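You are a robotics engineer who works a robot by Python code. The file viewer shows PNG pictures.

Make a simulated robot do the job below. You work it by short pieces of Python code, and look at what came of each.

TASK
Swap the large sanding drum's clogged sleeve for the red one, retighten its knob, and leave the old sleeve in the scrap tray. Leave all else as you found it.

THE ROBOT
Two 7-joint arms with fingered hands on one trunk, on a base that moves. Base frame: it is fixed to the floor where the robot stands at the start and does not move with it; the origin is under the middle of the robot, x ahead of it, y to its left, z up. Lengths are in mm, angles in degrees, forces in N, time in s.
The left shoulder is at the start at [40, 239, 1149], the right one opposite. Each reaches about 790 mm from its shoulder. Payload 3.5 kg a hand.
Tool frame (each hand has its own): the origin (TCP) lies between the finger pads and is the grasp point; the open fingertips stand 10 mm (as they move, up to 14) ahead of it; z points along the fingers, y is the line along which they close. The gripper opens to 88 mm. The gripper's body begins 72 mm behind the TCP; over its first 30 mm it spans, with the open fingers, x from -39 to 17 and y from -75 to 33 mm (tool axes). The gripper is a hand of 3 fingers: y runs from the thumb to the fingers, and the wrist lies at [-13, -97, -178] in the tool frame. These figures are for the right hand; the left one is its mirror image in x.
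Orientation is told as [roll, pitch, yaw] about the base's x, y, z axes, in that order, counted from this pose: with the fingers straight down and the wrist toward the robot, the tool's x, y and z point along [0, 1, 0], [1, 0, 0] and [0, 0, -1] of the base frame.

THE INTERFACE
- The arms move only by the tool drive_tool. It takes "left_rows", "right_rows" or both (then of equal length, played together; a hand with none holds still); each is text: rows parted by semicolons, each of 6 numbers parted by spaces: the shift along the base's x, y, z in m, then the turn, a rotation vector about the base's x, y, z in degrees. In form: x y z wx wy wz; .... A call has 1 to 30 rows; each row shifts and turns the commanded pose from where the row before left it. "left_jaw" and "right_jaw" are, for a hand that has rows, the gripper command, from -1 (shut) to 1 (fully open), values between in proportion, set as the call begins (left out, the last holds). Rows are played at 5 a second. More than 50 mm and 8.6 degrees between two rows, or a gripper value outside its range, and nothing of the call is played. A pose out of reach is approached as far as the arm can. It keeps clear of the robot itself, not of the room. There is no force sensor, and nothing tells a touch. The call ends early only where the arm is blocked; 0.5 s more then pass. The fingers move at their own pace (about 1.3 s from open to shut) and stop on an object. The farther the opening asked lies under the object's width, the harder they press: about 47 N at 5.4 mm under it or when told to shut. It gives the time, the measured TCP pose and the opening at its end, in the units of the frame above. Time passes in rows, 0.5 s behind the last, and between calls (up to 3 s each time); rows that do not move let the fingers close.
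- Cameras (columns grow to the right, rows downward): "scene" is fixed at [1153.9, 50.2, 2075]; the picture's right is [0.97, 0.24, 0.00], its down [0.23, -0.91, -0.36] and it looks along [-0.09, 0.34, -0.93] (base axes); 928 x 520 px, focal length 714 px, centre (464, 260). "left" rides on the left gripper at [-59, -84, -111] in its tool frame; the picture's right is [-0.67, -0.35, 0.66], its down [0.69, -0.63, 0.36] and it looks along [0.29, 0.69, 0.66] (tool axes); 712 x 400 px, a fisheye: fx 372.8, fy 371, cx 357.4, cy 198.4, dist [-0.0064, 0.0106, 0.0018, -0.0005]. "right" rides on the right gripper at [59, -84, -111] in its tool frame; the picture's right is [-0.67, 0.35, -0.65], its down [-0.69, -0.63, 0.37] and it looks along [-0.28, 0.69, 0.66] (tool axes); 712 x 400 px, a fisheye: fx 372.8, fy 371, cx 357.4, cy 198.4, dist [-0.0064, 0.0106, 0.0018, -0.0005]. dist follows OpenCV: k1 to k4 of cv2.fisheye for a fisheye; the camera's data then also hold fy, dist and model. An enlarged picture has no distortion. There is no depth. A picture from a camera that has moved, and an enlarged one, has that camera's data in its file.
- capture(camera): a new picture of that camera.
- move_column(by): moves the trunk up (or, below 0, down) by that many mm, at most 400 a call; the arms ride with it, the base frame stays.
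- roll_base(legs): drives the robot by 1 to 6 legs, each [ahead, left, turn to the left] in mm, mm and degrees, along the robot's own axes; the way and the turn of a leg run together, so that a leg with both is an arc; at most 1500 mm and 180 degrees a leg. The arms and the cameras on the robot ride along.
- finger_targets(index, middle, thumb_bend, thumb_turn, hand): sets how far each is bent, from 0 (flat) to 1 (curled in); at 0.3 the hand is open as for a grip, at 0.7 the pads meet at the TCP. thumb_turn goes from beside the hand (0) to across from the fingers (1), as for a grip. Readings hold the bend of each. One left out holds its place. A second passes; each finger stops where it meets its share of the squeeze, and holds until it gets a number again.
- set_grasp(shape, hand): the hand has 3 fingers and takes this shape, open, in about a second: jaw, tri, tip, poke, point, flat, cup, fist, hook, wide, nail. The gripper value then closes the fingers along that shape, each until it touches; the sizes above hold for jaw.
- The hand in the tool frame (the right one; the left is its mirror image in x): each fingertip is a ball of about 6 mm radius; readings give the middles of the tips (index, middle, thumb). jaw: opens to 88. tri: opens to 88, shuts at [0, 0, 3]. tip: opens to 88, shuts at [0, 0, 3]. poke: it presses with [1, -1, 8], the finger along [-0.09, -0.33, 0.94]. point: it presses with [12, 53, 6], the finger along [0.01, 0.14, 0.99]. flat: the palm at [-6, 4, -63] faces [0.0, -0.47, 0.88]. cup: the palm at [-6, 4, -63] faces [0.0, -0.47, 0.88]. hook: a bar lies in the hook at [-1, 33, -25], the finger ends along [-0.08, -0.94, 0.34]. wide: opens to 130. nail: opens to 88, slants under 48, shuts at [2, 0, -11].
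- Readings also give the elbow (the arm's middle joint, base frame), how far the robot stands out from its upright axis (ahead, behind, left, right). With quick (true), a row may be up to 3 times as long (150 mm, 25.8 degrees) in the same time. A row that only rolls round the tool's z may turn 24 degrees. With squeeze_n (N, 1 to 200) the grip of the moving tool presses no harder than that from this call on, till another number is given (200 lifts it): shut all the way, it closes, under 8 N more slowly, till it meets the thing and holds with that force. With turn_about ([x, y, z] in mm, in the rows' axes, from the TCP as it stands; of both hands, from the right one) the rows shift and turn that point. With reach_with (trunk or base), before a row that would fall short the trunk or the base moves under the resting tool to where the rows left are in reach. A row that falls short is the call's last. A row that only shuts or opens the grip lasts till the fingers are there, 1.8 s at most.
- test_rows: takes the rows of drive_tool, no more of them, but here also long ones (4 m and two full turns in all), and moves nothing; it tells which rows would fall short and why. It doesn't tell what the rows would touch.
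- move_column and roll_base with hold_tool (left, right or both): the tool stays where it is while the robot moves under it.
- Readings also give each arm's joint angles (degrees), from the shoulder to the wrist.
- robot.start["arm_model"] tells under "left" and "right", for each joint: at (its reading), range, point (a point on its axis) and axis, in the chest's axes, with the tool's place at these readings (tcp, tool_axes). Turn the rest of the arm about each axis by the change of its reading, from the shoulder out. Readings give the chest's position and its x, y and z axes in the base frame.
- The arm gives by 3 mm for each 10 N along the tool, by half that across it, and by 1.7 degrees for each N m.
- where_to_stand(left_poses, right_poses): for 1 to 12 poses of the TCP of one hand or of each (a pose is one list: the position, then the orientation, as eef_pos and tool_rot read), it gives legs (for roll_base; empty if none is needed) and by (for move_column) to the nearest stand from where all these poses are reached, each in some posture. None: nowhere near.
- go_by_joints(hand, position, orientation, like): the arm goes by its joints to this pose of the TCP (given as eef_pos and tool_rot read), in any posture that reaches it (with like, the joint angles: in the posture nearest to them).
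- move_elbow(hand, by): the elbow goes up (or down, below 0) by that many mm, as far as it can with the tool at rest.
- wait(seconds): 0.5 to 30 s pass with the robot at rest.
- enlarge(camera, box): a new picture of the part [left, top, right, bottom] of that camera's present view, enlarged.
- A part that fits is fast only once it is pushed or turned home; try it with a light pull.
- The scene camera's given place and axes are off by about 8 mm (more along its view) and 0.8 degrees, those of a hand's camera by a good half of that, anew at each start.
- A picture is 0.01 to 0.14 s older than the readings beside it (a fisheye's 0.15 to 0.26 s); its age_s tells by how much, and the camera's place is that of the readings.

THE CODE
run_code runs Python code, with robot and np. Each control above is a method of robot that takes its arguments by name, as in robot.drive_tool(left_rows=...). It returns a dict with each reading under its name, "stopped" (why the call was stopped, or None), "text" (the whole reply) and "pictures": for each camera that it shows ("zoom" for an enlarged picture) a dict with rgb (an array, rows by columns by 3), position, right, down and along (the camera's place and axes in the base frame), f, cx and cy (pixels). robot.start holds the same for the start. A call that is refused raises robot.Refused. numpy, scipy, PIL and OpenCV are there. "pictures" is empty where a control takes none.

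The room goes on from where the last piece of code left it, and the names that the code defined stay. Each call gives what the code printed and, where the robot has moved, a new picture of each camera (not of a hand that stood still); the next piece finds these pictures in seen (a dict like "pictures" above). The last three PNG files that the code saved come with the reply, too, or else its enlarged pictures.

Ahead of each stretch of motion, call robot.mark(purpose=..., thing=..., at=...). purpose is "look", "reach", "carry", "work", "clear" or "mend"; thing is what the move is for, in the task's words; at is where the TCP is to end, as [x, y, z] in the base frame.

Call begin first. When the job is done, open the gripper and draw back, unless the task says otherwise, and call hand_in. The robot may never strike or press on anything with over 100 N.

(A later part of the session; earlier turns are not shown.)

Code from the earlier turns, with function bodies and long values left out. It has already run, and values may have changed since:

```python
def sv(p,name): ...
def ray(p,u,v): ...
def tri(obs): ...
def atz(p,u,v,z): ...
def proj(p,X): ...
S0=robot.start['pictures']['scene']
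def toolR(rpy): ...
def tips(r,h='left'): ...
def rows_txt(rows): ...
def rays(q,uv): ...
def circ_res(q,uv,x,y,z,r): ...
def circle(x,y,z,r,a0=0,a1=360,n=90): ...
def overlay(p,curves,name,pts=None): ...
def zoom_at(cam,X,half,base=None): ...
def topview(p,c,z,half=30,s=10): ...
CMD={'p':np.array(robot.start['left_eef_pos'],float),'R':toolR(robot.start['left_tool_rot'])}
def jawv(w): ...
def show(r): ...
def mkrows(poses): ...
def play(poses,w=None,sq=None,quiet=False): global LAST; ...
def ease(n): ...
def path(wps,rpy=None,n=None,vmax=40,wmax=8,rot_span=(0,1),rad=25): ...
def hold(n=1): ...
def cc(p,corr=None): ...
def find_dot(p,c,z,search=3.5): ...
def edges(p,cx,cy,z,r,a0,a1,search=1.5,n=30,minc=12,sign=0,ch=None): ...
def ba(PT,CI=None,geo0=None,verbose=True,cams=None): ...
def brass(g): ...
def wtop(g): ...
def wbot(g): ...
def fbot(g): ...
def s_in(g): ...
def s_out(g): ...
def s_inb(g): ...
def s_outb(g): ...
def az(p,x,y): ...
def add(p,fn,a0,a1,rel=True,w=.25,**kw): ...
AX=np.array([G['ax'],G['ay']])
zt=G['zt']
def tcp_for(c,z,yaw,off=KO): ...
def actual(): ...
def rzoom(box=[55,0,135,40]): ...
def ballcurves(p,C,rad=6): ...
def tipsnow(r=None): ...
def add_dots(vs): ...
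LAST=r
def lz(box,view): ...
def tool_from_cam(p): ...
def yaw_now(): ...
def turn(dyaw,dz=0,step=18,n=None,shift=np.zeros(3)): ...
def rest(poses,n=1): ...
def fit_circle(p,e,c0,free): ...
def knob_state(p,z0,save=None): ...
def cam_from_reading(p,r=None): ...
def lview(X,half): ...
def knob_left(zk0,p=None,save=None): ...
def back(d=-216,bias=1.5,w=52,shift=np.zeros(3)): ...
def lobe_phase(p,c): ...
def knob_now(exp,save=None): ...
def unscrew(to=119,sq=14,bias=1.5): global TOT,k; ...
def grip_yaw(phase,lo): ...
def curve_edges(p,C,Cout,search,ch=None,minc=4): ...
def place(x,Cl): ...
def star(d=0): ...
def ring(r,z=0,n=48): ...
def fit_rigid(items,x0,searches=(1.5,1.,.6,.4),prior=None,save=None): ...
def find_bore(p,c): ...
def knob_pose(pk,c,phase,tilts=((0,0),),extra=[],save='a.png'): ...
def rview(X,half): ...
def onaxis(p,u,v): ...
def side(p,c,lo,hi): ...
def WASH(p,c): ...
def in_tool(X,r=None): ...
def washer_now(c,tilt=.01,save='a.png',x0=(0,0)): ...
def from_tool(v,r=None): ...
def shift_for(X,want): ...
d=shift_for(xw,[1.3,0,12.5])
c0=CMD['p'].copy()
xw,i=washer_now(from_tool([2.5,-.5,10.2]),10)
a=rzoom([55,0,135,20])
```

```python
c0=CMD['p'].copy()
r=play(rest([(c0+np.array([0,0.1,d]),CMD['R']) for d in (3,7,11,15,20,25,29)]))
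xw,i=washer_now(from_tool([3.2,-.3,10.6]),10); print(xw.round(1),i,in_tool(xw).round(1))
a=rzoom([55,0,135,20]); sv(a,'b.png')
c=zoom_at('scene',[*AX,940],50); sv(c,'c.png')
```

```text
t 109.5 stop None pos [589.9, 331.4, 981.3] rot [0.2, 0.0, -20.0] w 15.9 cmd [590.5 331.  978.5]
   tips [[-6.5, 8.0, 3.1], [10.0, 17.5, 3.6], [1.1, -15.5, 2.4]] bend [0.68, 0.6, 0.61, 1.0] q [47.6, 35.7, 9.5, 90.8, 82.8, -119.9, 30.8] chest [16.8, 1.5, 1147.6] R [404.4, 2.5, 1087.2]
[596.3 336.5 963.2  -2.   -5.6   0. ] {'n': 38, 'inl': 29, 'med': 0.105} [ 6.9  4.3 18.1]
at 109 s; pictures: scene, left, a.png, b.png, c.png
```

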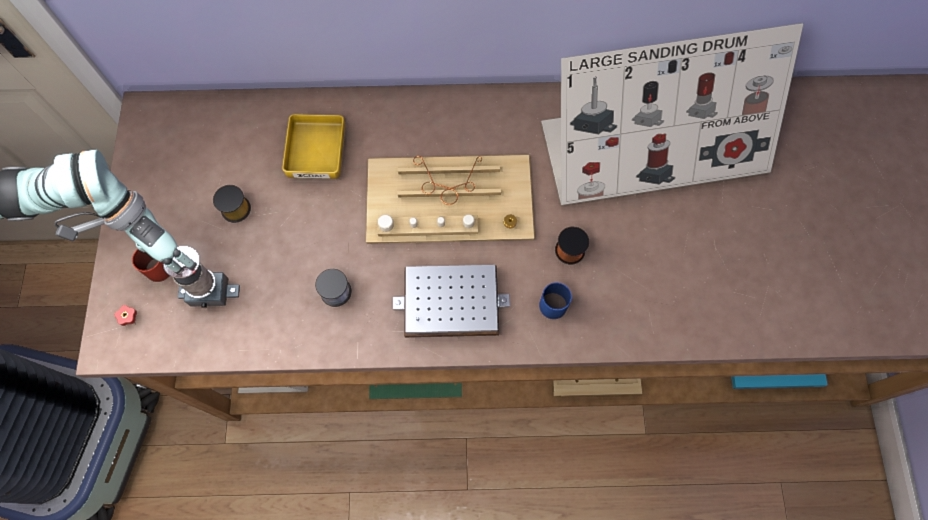

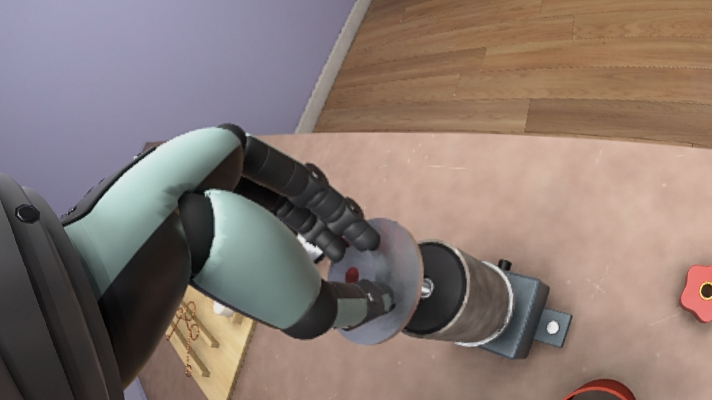

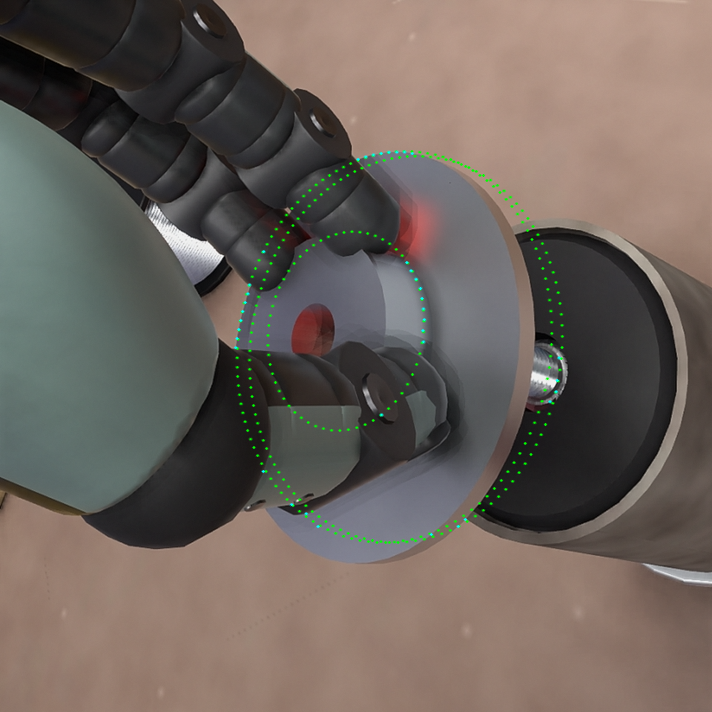

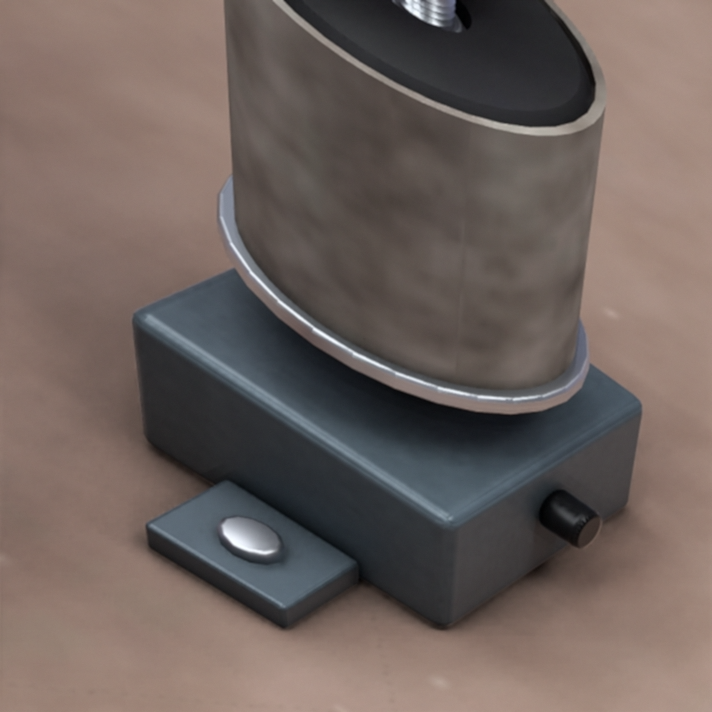

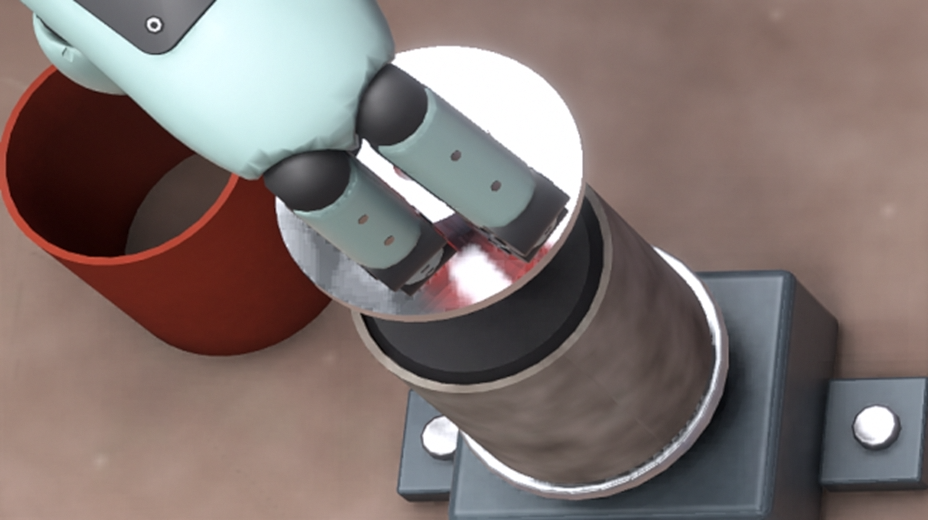

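```python
pw=lview(from_tool([5,0,6]),45)
def washer_multi(pw,c,inits,extra=lambda c:[],save='a.png'):
    best=None
    for dx,t in inits:
        c_=np.array(c)+dx; it=WASH(pw,c_)+extra(c_)
        x,i=fit_rigid(it,[*c_,*t,0],(3,2,1.5,1,.6,.4),prior=[10,10,10,20,20,.1])
        if best is None or i['inl']>best[1]['inl']: best=(x,i)
    return fit_rigid(WASH(pw,best[0])+extra(best[0]),best[0],(.8,.5,.4),prior=[10,10,10,20,20,.1],save=save)
ex=lambda c_:[(c,ring(28.25,0,120),ring(29,0,120),None,side(c,c_,88,180)),(c,ring(28.25,-3,120),ring(29,-3,120),None,side(c,c_,0,70))]
xw,i=washer_multi(pw,from_tool([6,0,11]),[(0,(-12,5)),(0,(-15,0)),(0,(-10,10)),(0,(-18,8)),(np.array([0,-2,0]),(-12,5))],ex); print(xw.round(1),i,in_tool(xw).round(1))
```

```text
[592.5 338.  971.9  -2.7  -1.    0. ] {'n': 149, 'inl': 100, 'med': 0.121} [7.1 0.2 9.4]
at 109 s; pictures: a.png
```

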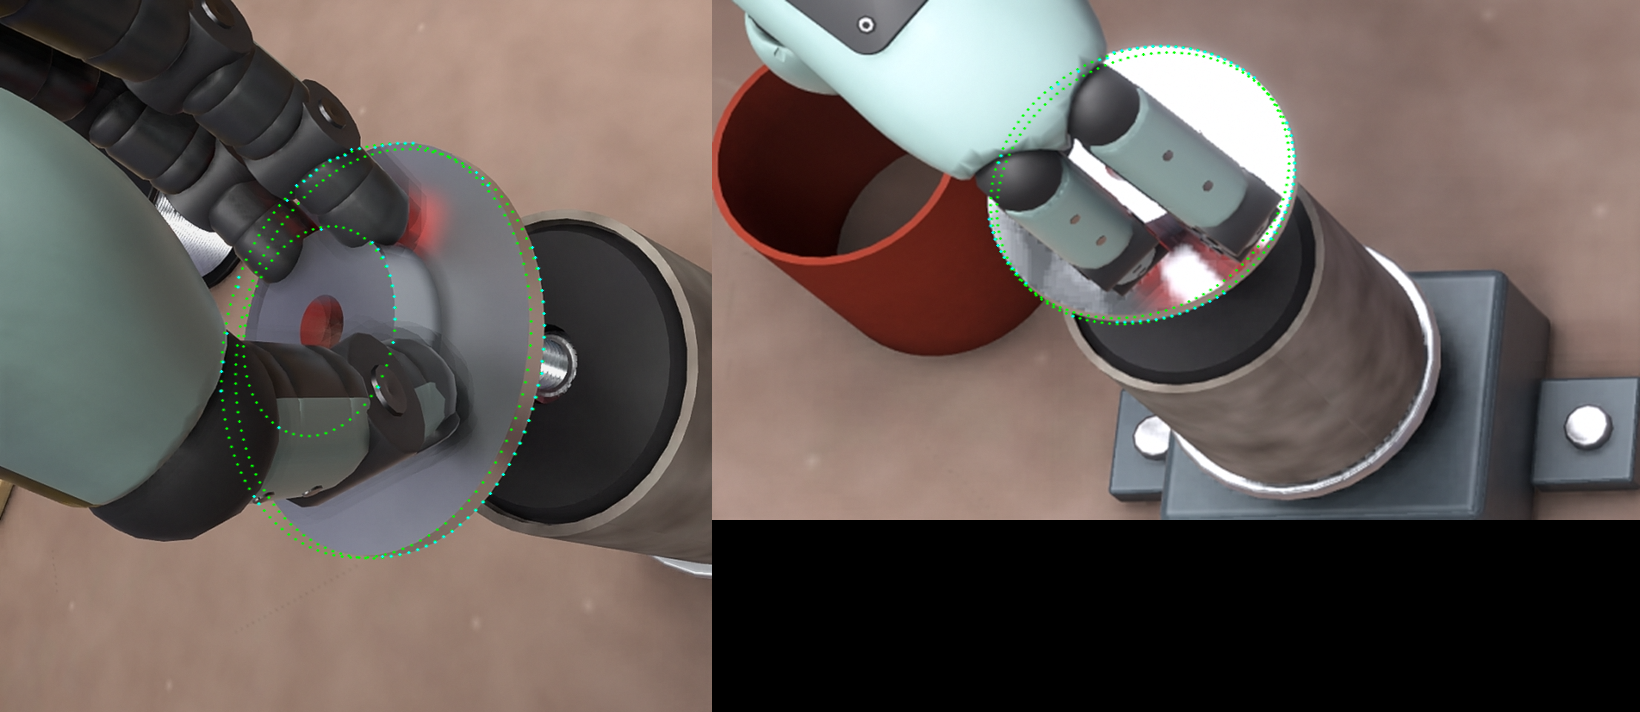

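```python
c0=CMD['p'].copy()
r=play(rest(path([c0+[-2,-6,8],[558,252,975],[553,242,900],[553,242,839]],n=10,rad=30)))
pw=lview(from_tool([5,0,6]),45)
a=rview(from_tool([5,0,8]),50); sv(a,'b.png')
ex=lambda c_:[(a,ring(28.25,0,120),ring(29,0,120),None,side(a,c_,88,180)),(a,ring(28.25,-3,120),ring(29,-3,120),None,side(a,c_,0,70))]
xw,i=washer_multi(pw,from_tool([7,0,10]),[(0,(-3,0)),(0,(-8,3)),(0,(-12,5)),(0,(0,0)),(np.array([0,-2,0]),(-8,5))],ex); print(xw.round(1),i,in_tool(xw).round(1))
```

```text
t 112.0 stop None pos [549.5, 242.8, 842.4] rot [0.3, 0.1, -20.0] w 16.6 cmd [553. 242. 839.]
   tips [[-6.0, 10.0, 2.6], [10.0, 17.5, 3.6], [0.5, -16.1, 1.4]] bend [0.68, 0.6, 0.61, 1.0] q [30.7, 23.2, -0.7, 100.8, 60.7, -100.8, 26.8] chest [16.4, 1.1, 1147.8] R [404.4, 2.1, 1087.2]
[551.5 249.5 833.3  -6.4   2.8   0. ] {'n': 112, 'inl': 82, 'med': 0.071} [ 7.  -0.5  9.1]
at 112 s; pictures: scene, left, b.png, a.png
```

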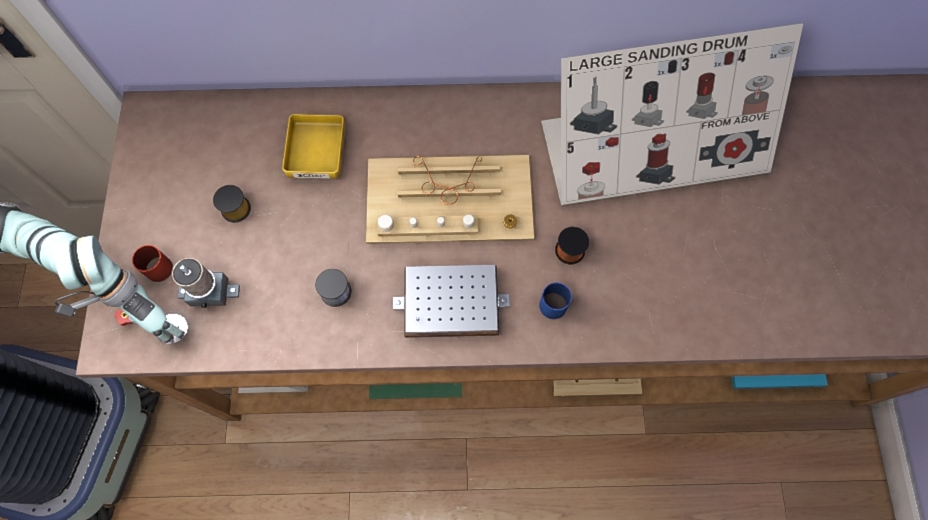

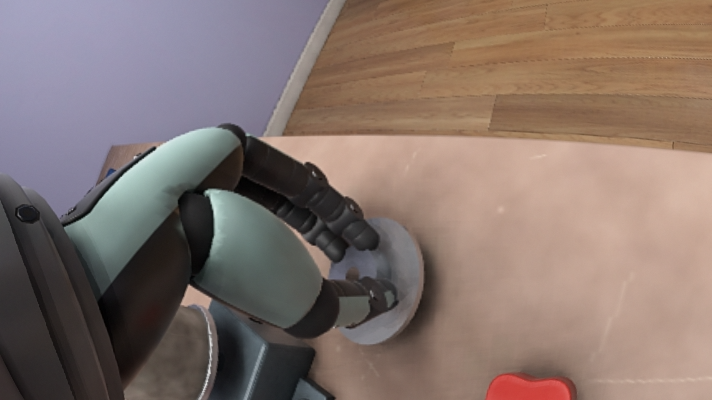

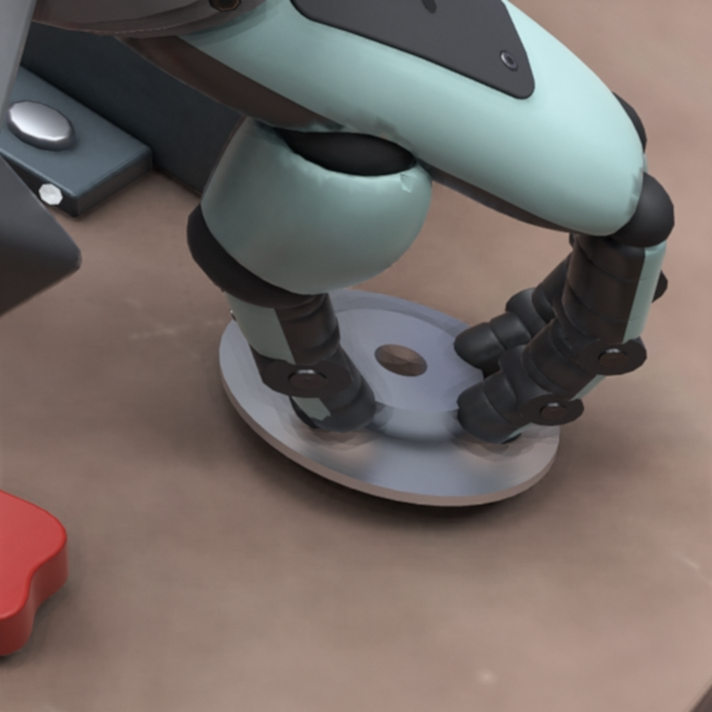

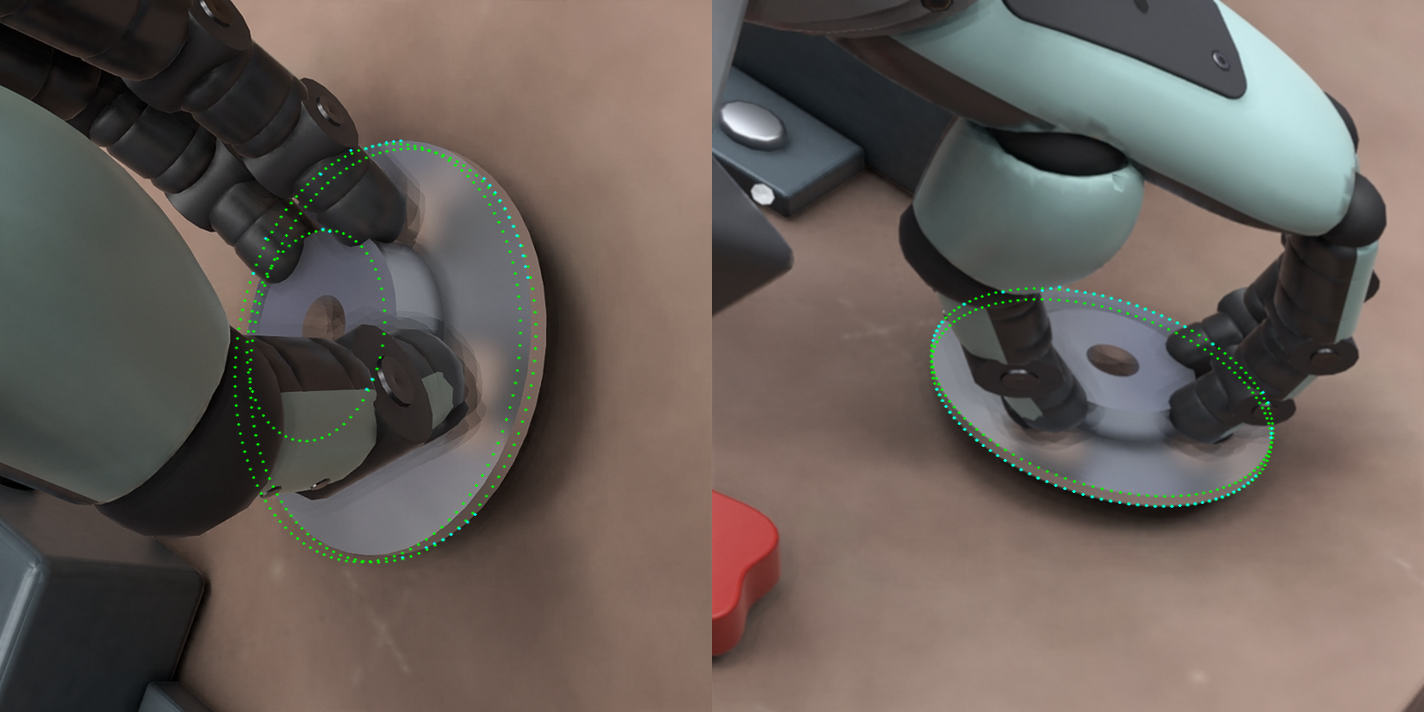

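```python
r=play(path([CMD['p']+[0,0,-7.6]],n=2))
robot.mark(purpose='clear',thing="the washer",at=[551,243,870])
r=play(hold(1),w=42)
c=zoom_at('scene',[*AX,925],45); sv(c,'c.png')
a=rview([552,249,825],50); sv(a,'b.png')
a0=az(c,*AX)
res={}
for name,z_,r_,ch,(a1,a2) in [('old sleeve outer far',934.5,25.6,None,(100,260)),('old sleeve inner',934.5,24.,[.6,.6,.6],(0,350))]:
    cb=np.array([*AX,z_,r_])
    for s in (1.,.5):
        e=edges(c,*cb,a0+a1,a0+a2,search=s,ch=ch,n=60); cb,rms=fit_circle(c,e,cb,[0,1,3])
    print(name,cb.round(2),rms)
```

```text
t 112.9 stop None pos [550.6, 242.7, 836.7] rot [0.3, 0.1, -20.1] w 16.7 cmd [553.  242.  831.4]
   tips [[-6.0, 10.0, 2.6], [10.0, 17.5, 3.6], [0.5, -16.1, 1.4]] bend [0.68, 0.6, 0.61, 1.0] q [30.2, 23.0, -1.0, 100.2, 59.7, -99.3, 25.8] chest [16.3, 1.1, 1147.8] R [404.3, 2.2, 1087.2]
t 114.3 stop None pos [550.7, 242.6, 834.9] rot [0.3, 0.0, -20.1] w 40.9 cmd [553.  242.  831.4]
   tips [[-5.0, 26.7, 3.4], [10.4, 26.7, 2.8], [0.0, -27.1, 2.2]] bend [0.51, 0.51, 0.52, 1.0] q [30.2, 23.0, -1.1, 100.0, 59.6, -99.1, 25.7] chest [16.3, 1.1, 1147.8] R [404.3, 2.1, 1087.2]
old sleeve outer far [590.29 332.91 934.5   25.71] 0.02362138255774776
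old sleeve inner [590.33 332.89 934.5   24.04] 0.03828040504174388
at 114 s; pictures: scene, left, c.png, b.png
```

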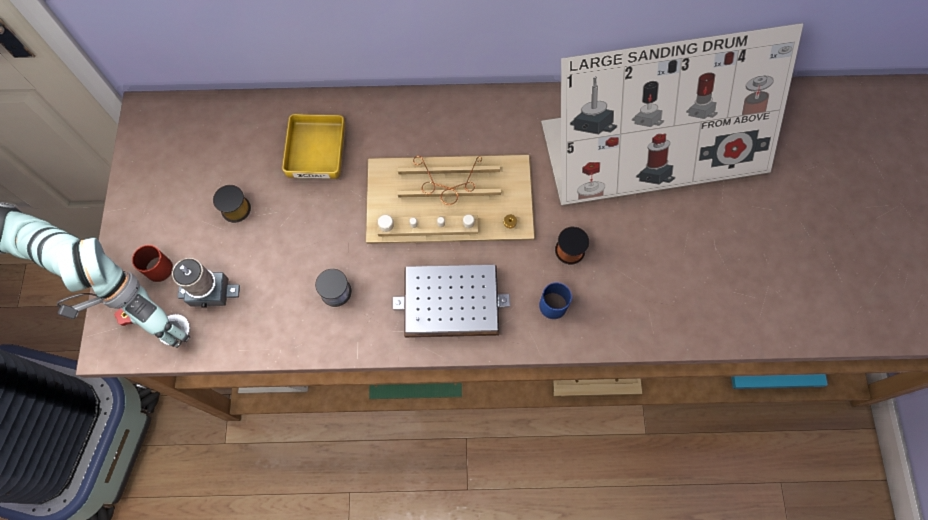

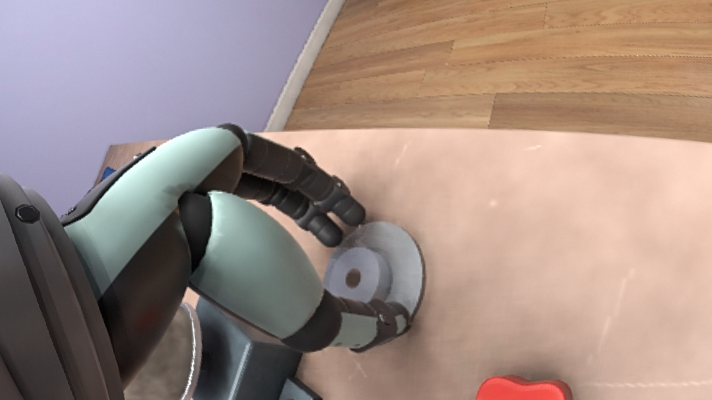

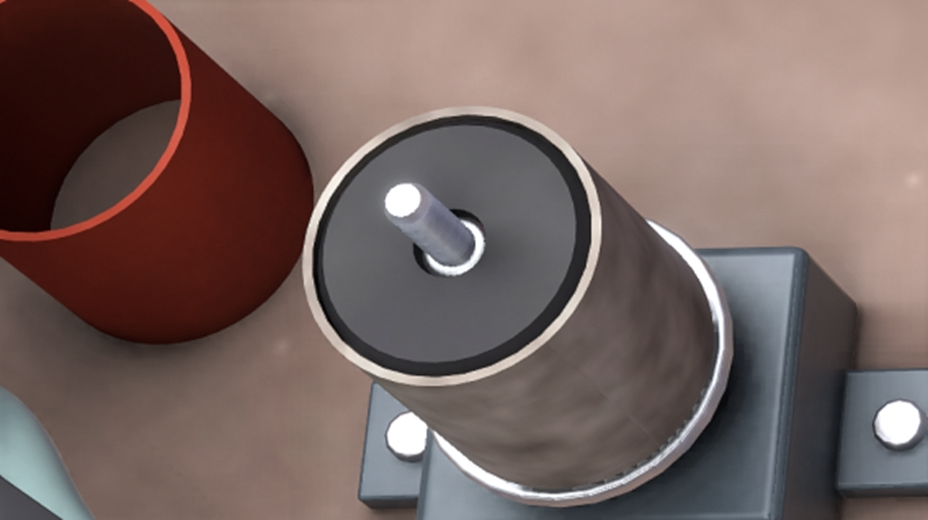

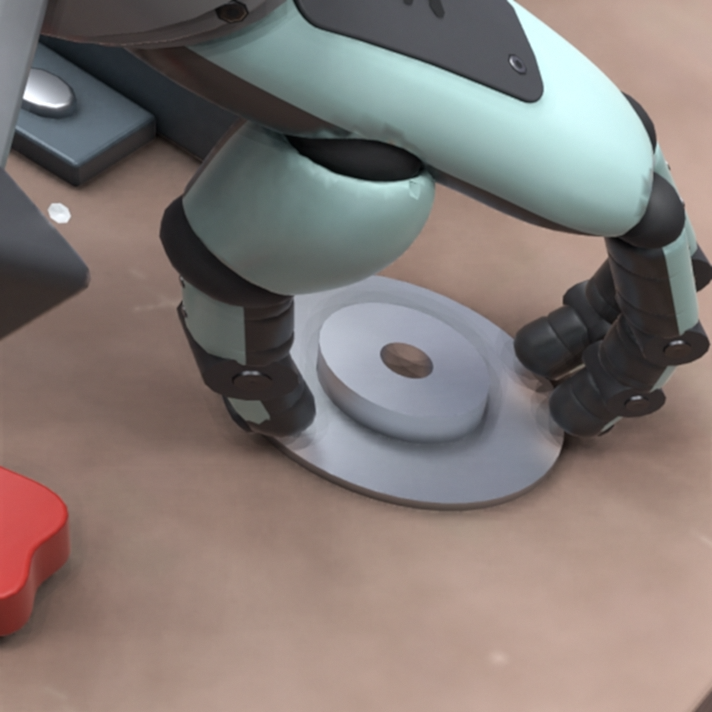

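```python
t=zoom_at('scene',[695,670,835],100); sv(t,'a.png')
print({k:v for k,v in t.items() if k in('f','cx','cy')})
for yaw in (0,20,35,50):
    d=np.array([690,665,864])-CMD['p']
    print(yaw,robot.test_rows(left_rows=rows_txt([[40,90,170,0,0,0],[*(d-[40,90,50]),0,0,yaw+20],[0,0,-120,0,0,0]]))['text'].split('\n')[0])
```

```text
{'f': 3606.4, 'cx': 1201.1, 'cy': 843.1}
0 left hand would fall short: row 2, 3 (row 2: the arm is stretched; short by 120.0 mm and 7.0 degrees; no clear posture reaches the last pose from here; it does with the base 71.0 mm ahead and 71.0 to the left and the trunk moved by -150.0; with reach_with the robot looks for a place from which the rows are in reach)
20 left hand would fall short: row 2, 3 (row 2: the arm is stretched; short by 99.0 mm and 12.0 degrees; no clear posture reaches the last pose from here; it does with the base 100.0 mm ahead and 0.0 to the left and the trunk moved by -150.0; with reach_with the robot looks for a place from which the rows are in reach)
35 left hand would fall short: row 2, 3 (row 2: the arm is stretched; short by 87.0 mm and 14.0 degrees; the last pose is in reach with the trunk moved by -200.0 mm; with reach_with the robot looks for a place from which the rows are in reach)
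50 left hand would fall short: row 2, 3 (row 2: the arm is stretched; short by 83.0 mm and 17.0 degrees; the last pose is in reach with the trunk moved by -200.0 mm; with reach_with the robot looks for a place from which the rows are in reach)
at 114 s; pictures: scene, a.png
```

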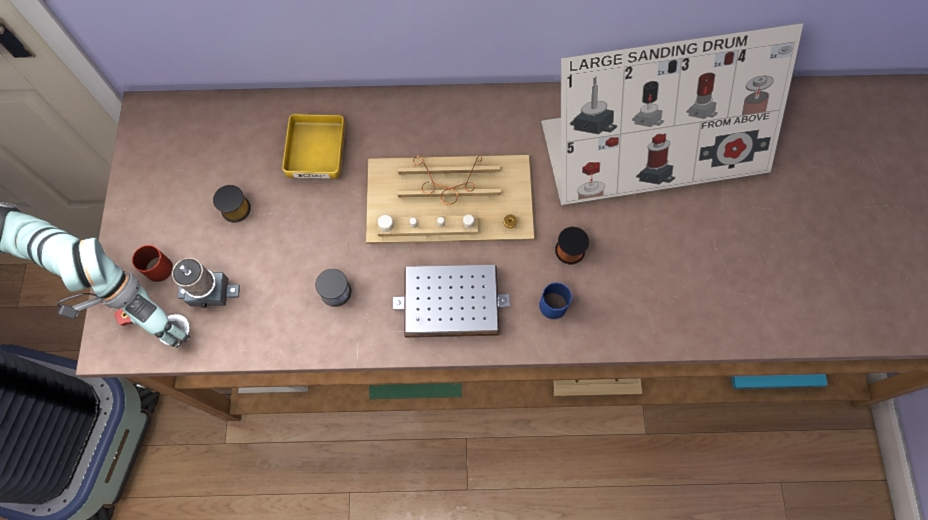

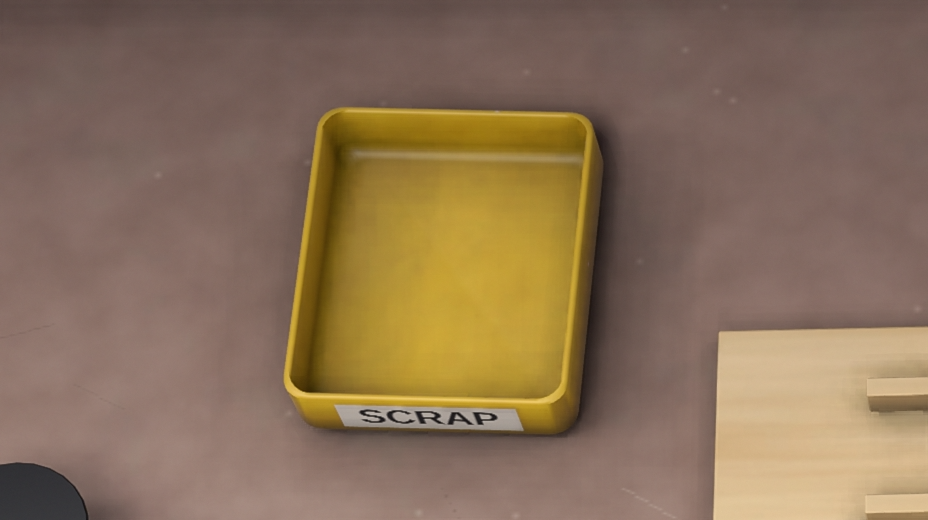

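```python
q=cc(t)
for h in (25,30,35): print(h,[atz(q,u,v,zt+h)[:2] for u,v in ((322,108),(594,114),(565,400),(283,394))], atz(q,563,436,zt)[:2])
tr=np.mean([atz(q,u,v,zt+32) for u,v in ((322,108),(594,114),(565,400),(283,394))],0); print(tr)
base=[[590,333,965,0,0,-100],[590,333,965,0,0,120],[590,333,1000,0,0,0],[463,251,835,0,0,-20],[481,353,865,0,0,0],[551,249,835,0,0,-20]]
for tp in ([[692,645,866,0,0,35],[692,645,930,0,0,35]],):
    print(robot.where_to_stand(left_poses=tp)['text'])
    print(robot.where_to_stand(left_poses=base+tp)['text'])
print(LAST['stands out'],LAST['trunk travel left (down, up)'],LAST['robot x, y, heading'],LAST['left_elbow'],LAST['chest axes'])
```

```text
25 [array([621.2, 716.1]), array([726.5, 739.1]), array([753.6, 615.7]), array([647.9, 592.4])] [749.4 612.1]
30 [array([623.4, 713.4]), array([728.2, 736.3]), array([755.2, 613.5]), array([650. , 590.2])] [749.4 612.1]
35 [array([625.5, 710.7]), array([729.9, 733.5]), array([756.8, 611.2]), array([652., 588.])] [749.4 612.1]
[689.925 662.325 853.7  ]
legs: [[75.0, 225.0, 0.0]]
by: -100.0
legs: [[75.0, 150.0, 0.0], [0.0, 0.0, -15.0]]
by: 0.0
[609.0, 230.0, 406.0, 352.0] [-225.0, 230.0] [0.5, 0.7, -0.1] [207.0, 337.8, 898.2] [[0.9898, -0.0001, -0.1427], [0.0, 1.0, -0.0007], [0.1427, 0.0007, 0.9898]]
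at 114 s; pictures: scene
```

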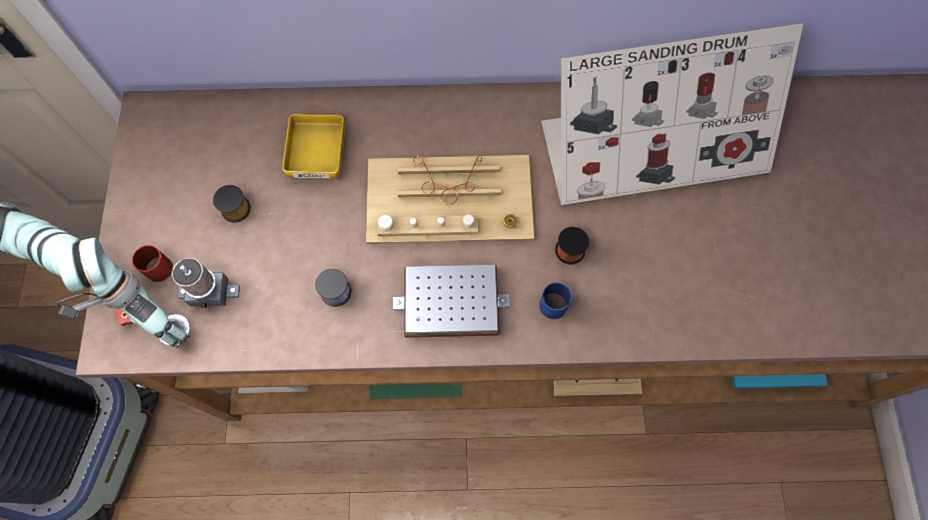

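```python
q0=cc(S0)
for n,(u,v,z) in dict(door1=(0,238,0),door2=(95,236,0),leg=(236,420,0),leg2=(225,420,0),wheel=(158,397,80),shelf=(240,411,200),gold=(228,199,880)).items(): print(n,atz(q0,u,v,z))
def rel_test(wps,shift):
    p=CMD['p'].copy(); y=yaw_now(); rows=[]
    for w in wps:
        t_=np.array(w[:3],float)-[shift[0],shift[1],0]; rows.append([*(t_-p),0,0,w[3]-y]); p,y=t_,w[3]
    return robot.test_rows(left_rows=rows_txt(rows))['text'].split('\n')[0][:150]
for sh in ((70,0),(90,0),(60,40),(70,60),(50,80)):
    print(sh)
    for spot in ((686,640),(690,655)):
        print('  tray',spot,rel_test([[551,243,1000,-20],[590,333,1000,0],[*spot,950,28],[*spot,862,28]],sh))
    print('  +',rel_test([[551,243,1000,-20],[590,333,965,-20]]+[[590,333,965,y] for y in range(90,141,5)],sh))
    print('  -',rel_test([[551,243,1000,-20],[590,333,965,-20]]+[[590,333,965,-y] for y in range(90,141,5)],sh))
    print('  near',rel_test([[551,243,1000,-20],[481,353,950,0],[481,353,860,0],[481,353,950,0],[463,251,900,-20],[463,251,832,-20]],sh))
```

```text
door1 [-487.9  526.3    0. ]
door2 [-198.8  604.7    0. ]
leg [434.8 173.    0. ]
leg2 [404.1 165.4   0. ]
wheel [228.5 175.4  80. ]
shelf [506.  185.7 200. ]
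gold [583.2 498.7 880. ]
(70, 0)
  tray (686, 640) every row is in reach
  tray (690, 655) left hand would fall short: row 3, 4 (row 3: the arm is stretched; short by 5.0 mm and 0.0 degrees; the last pose is in reach with the trunk moved by 
  + every row is in reach
  - left hand would fall short: row 10, 11, 12, 13 (row 10: joint 5 at its end (1 is at the shoulder); short by 2.0 mm and 5.0 degrees; another posture of
  near every row is in reach
(90, 0)
  tray (686, 640) every row is in reach
  tray (690, 655) every row is in reach
  + left hand would fall short: row 7, 8, 9, 10, 11, 12, 13 (row 7: joint 3, 7 at its end (1 is at the shoulder); short by 2.0 mm and 5.0 degrees; another
  - left hand would fall short: row 10, 11, 12, 13 (row 10: joint 5 at its end (1 is at the shoulder); short by 2.0 mm and 5.0 degrees; another posture of
  near every row is in reach
(60, 40)
  tray (686, 640) every row is in reach
  tray (690, 655) every row is in reach
  + every row is in reach
  - left hand would fall short: row 11, 12, 13 (row 11: joint 5 at its end (1 is at the shoulder); short by 1.0 mm and 5.0 degrees; another posture of the
  near every row is in reach
(70, 60)
  tray (686, 640) every row is in reach
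  tray (690, 655) every row is in reach
  + left hand would fall short: row 7, 8, 9, 10, 11, 12, 13 (row 7: joint 3, 7 at its end (1 is at the shoulder); short by 0.0 mm and 5.0 degrees; another
  - left hand would fall short: row 12, 13 (row 12: joint 5 at its end (1 is at the shoulder); short by 2.0 mm and 6.0 degrees; another posture of the arm
  near every row is in reach
(50, 80)
  tray (686, 640) every row is in reach
  tray (690, 655) every row is in reach
  + left hand would fall short: row 8, 9, 10, 11, 12, 13 (row 8: joint 3, 7 at its end (1 is at the shoulder); short by 2.0 mm and 6.0 degrees; another po
  - left hand would fall short: row 12, 13 (row 12: joint 5 at its end (1 is at the shoulder); short by 1.0 mm and 5.0 degrees; another posture of the arm
  near every row is in reach
at 114 s; pictures: scene
```

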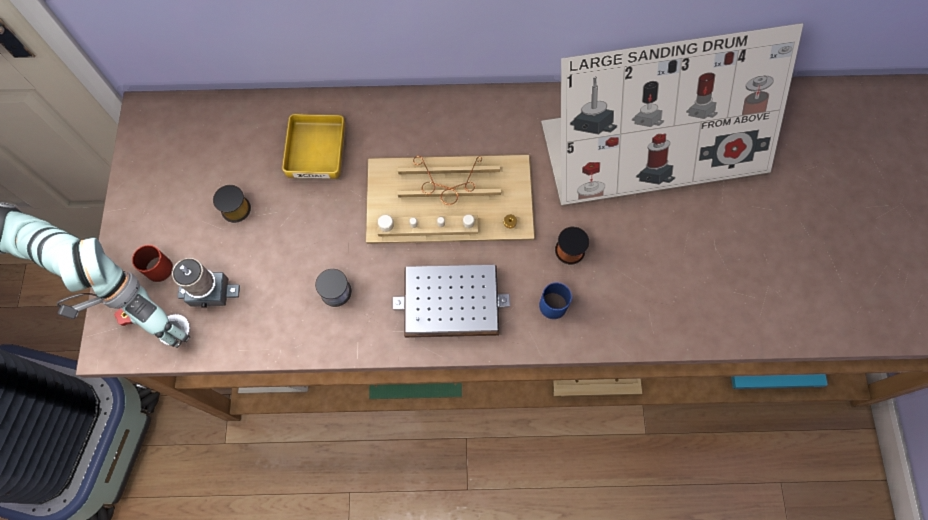

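```python
SO=np.array([1.0,0.3,0])
tg=tcp_for(AX,919,-20,SO); OFF=np.array([0.6,-1.0,-3.5])
robot.mark(purpose='reach',thing="the clogged sleeve",at=[float(v) for v in tg.round(1)])
r=play(rest(path([[553,242,890],[562,268,975],[tg[0]+.6,tg[1]-1,972],tg+OFF],n=11,rad=30)),w=70)
def SLV(p,c,ch_in=None):
    return [(p,ring(25.65,0,120),ring(26.5,0,120),None,side(p,c,95,180)),(p,ring(24.0,0,120),ring(25,0,120),ch_in or [.6,.6,.6],None)]
ps=lview([*AX,925],50)
xs,i=fit_rigid(SLV(ps,AX),[*AX,934.3,0,0,0],(2.5,1.5,1,.6,.4),prior=[10,10,10,.01,.01,.1],save='a.png'); print(xs.round(1),i,in_tool(xs).round(1))
a=rzoom([45,0,145,30]); sv(a,'b.png')
```

```text
t 117.0 stop None pos [588.5, 331.8, 918.2] rot [0.3, 0.0, -20.1] w 69.0 cmd [589.7 331.4 915.5]
   tips [[-5.3, 41.1, 3.0], [10.3, 39.8, 3.4], [0.9, -40.8, 2.3]] bend [0.38, 0.39, 0.38, 0.99] q [40.8, 31.8, 9.5, 90.1, 74.2, -109.4, 21.6] chest [15.7, 0.3, 1148.9] R [404.3, 2.4, 1087.3]
[591.1 332.8 934.6   0.   -0.   -0. ] {'n': 97, 'inl': 95, 'med': 0.026} [  1.9   2.1 -16.4]
at 117 s; pictures: scene, left, a.png, b.png
```

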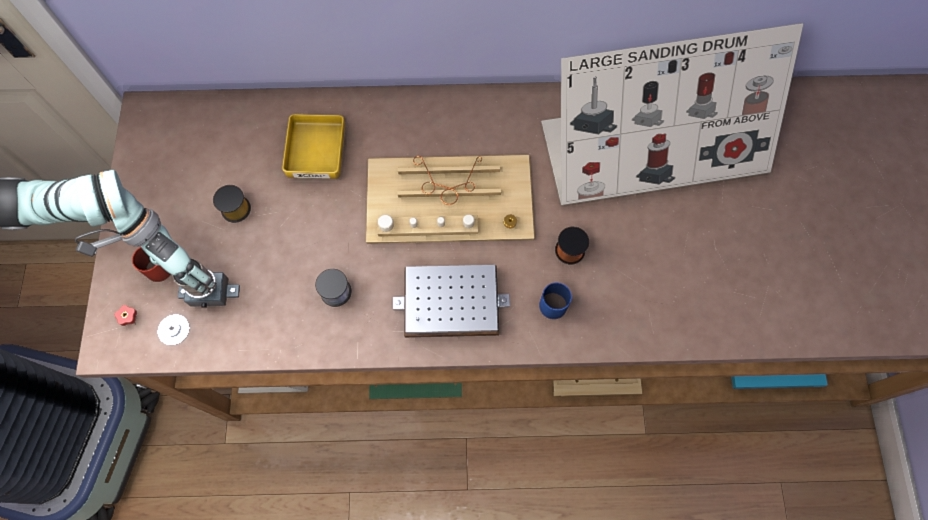

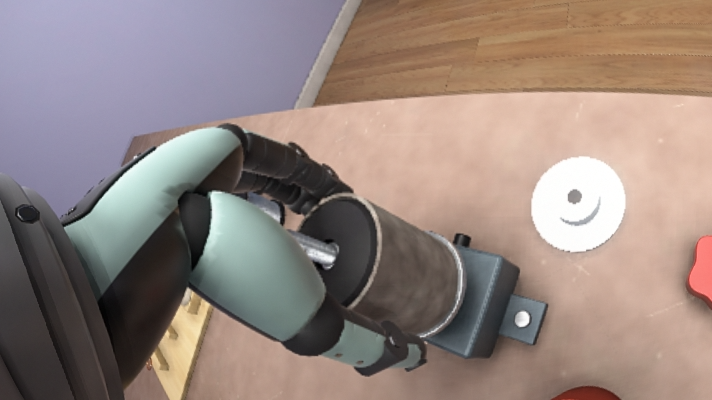

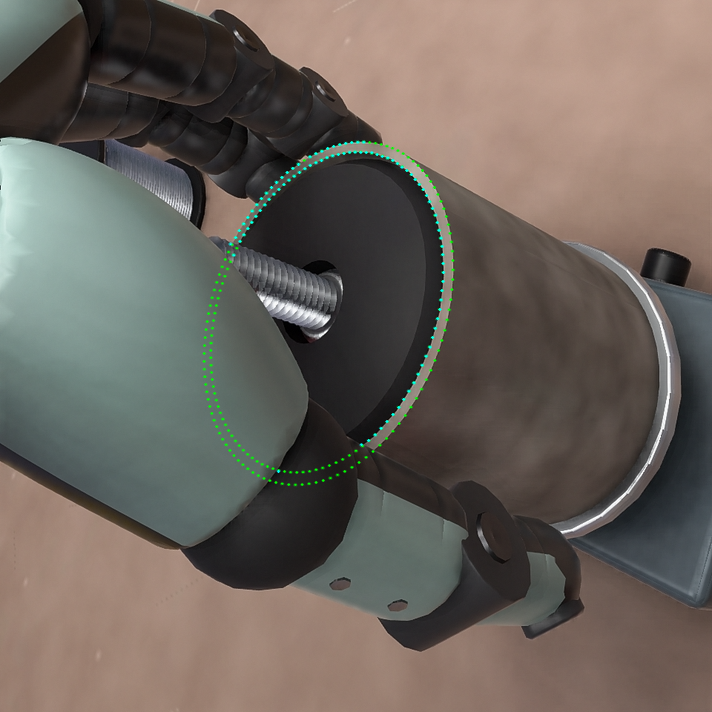

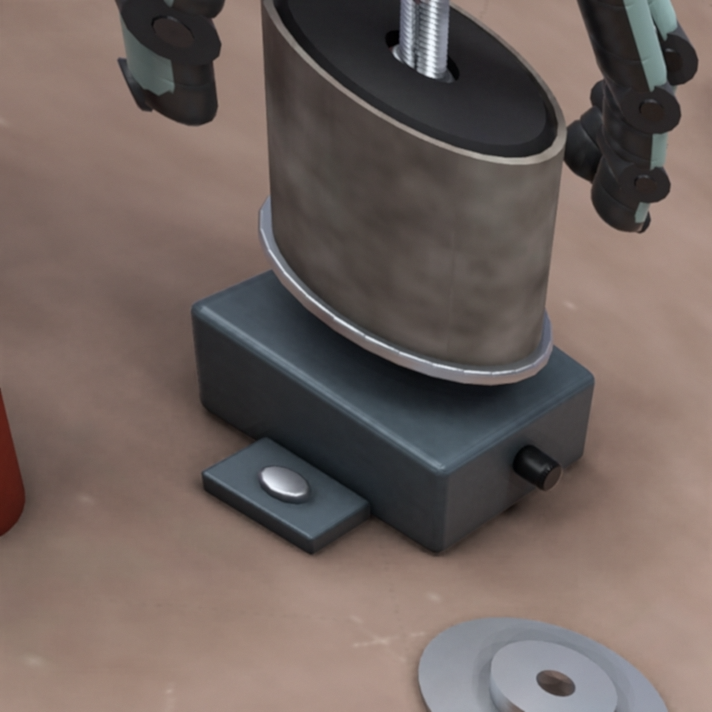

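```python
r=play(path([CMD['p']+[1.9,0.1,0]],n=1),w=56,quiet=True)
r=play(hold(2),w=44,sq=16)
ps=lview([*AX,925],50)
xs,i=fit_rigid(SLV(ps,AX),[*from_tool([1,.3,-16.4]),0,0,0],(2.5,1.5,1,.6,.4),prior=[10,10,10,.01,.01,.1]); print(xs.round(1),i,in_tool(xs).round(1))
robot.mark(purpose='work',thing="pull the clogged sleeve off the drum",at=[590,332,1005])
c0=CMD['p'].copy()
r=play(rest([(c0+np.array([0,0,d]),CMD['R']) for d in (3,8,14,20)]))
ps=lview([*AX,930],60)
xs,i=fit_rigid(SLV(ps,AX),[*from_tool([1,.3,-16.4]),0,0,0],(2.5,1.5,1,.6,.4),prior=[10,10,10,5,5,.1],save='a.png'); print(xs.round(1),i,in_tool(xs).round(1))
a=rzoom([45,0,145,30]); sv(a,'b.png')
```

```text
t 119.1 stop None pos [588.7, 332.0, 917.7] rot [0.3, 0.0, -20.1] w 44.6 cmd [591.6 331.5 915.5]
   tips [[-6.6, 27.7, 2.7], [8.2, 28.9, 3.7], [0.0, -29.2, 2.0]] bend [0.5, 0.49, 0.5, 1.0] q [41.1, 31.8, 9.4, 89.6, 74.0, -109.1, 21.3] chest [15.7, 0.3, 1148.9] R [404.3, 2.4, 1087.2]
[589.8 333.  933.8   0.   -0.    0. ] {'n': 96, 'inl': 93, 'med': 0.034} [  1.4   0.7 -16.1]
t 120.6 stop None pos [591.0, 332.6, 937.3] rot [0.3, 0.0, -20.1] w 44.4 cmd [591.6 331.5 935.5]
   tips [[-4.5, 28.5, 3.6], [8.2, 28.9, 3.7], [0.0, -29.2, 2.0]] bend [0.5, 0.49, 0.5, 1.0] q [43.2, 32.4, 10.1, 90.2, 76.4, -113.3, 24.2] chest [16.0, 0.3, 1148.5] R [404.4, 2.4, 1087.2]
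[591.6 333.7 953.6   0.3  -0.1  -0. ] {'n': 99, 'inl': 98, 'med': 0.024} [  1.3   0.2 -16.3]
at 121 s; pictures: scene, left, a.png, b.png
```

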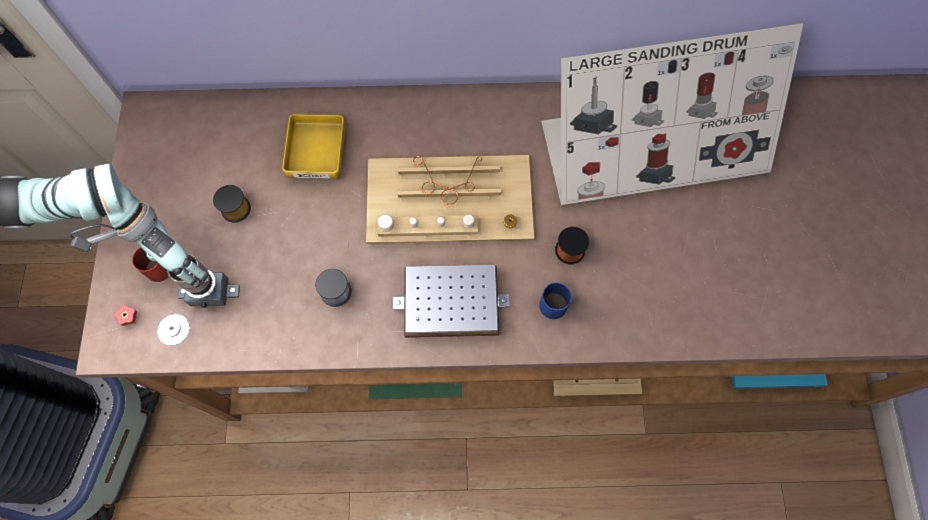

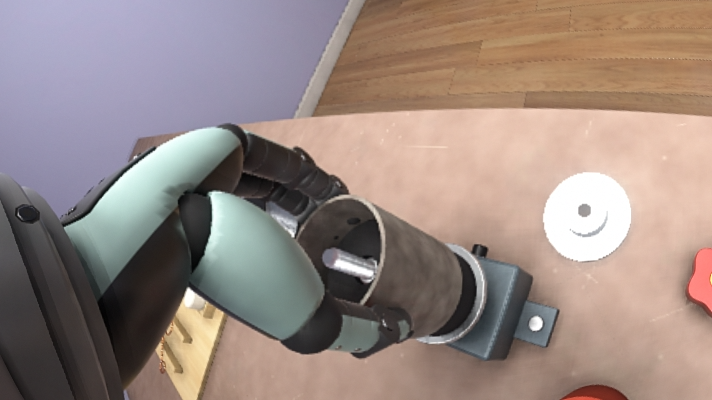

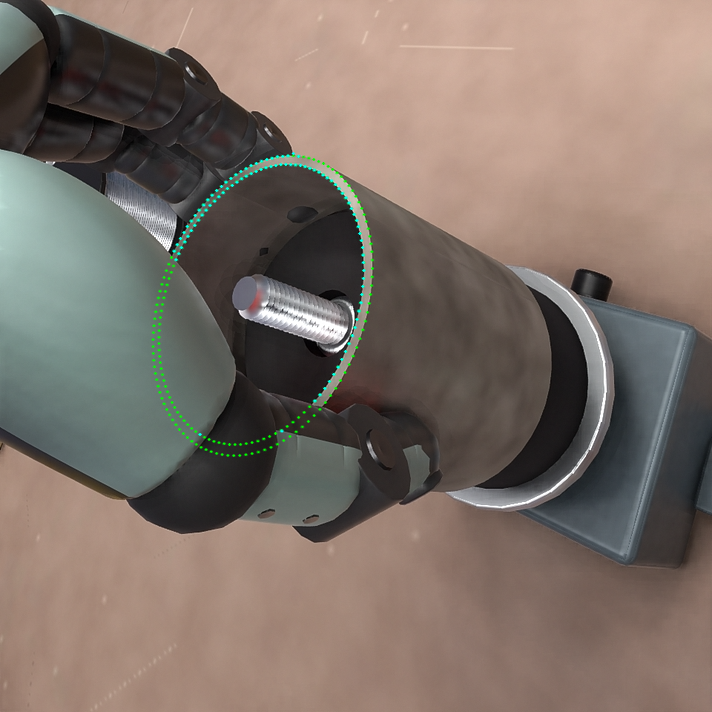

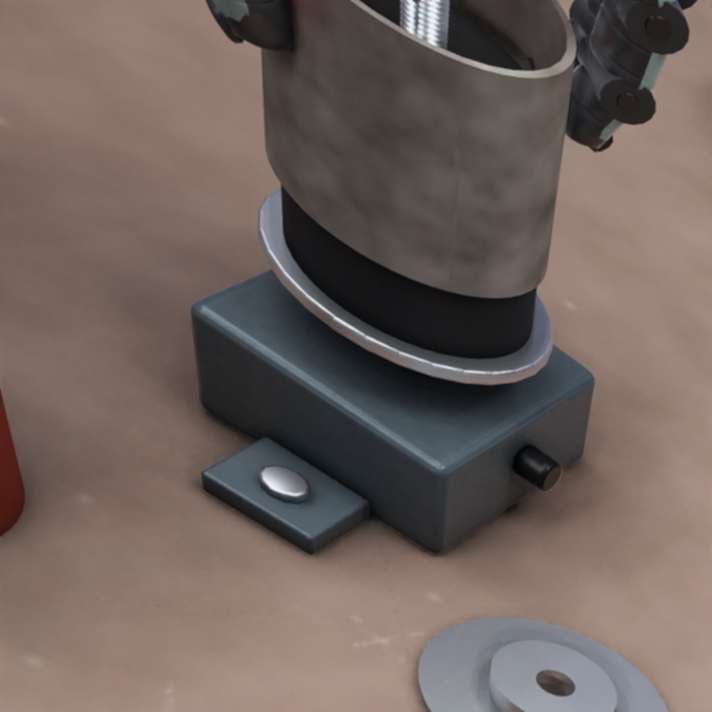

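```python
c0=CMD['p'].copy()
r=play(path([c0+[0,0,80]],n=7))
c=zoom_at('scene',[*AX,925],55); sv(c,'c.png')
a=rzoom([45,0,145,30]); sv(a,'b.png')
```

```text
t 122.5 stop None pos [593.2, 331.5, 1020.0] rot [0.3, 0.0, -20.1] w 44.6 cmd [ 591.6  331.5 1015.5]
   tips [[-4.5, 28.5, 3.6], [8.2, 28.9, 3.7], [0.0, -29.2, 2.0]] bend [0.5, 0.49, 0.5, 1.0] q [52.2, 37.9, 9.1, 89.9, 87.7, -125.3, 35.7] chest [15.2, 0.3, 1147.2] R [404.3, 2.5, 1087.3]
at 122 s; pictures: scene, left, c.png, b.png
```

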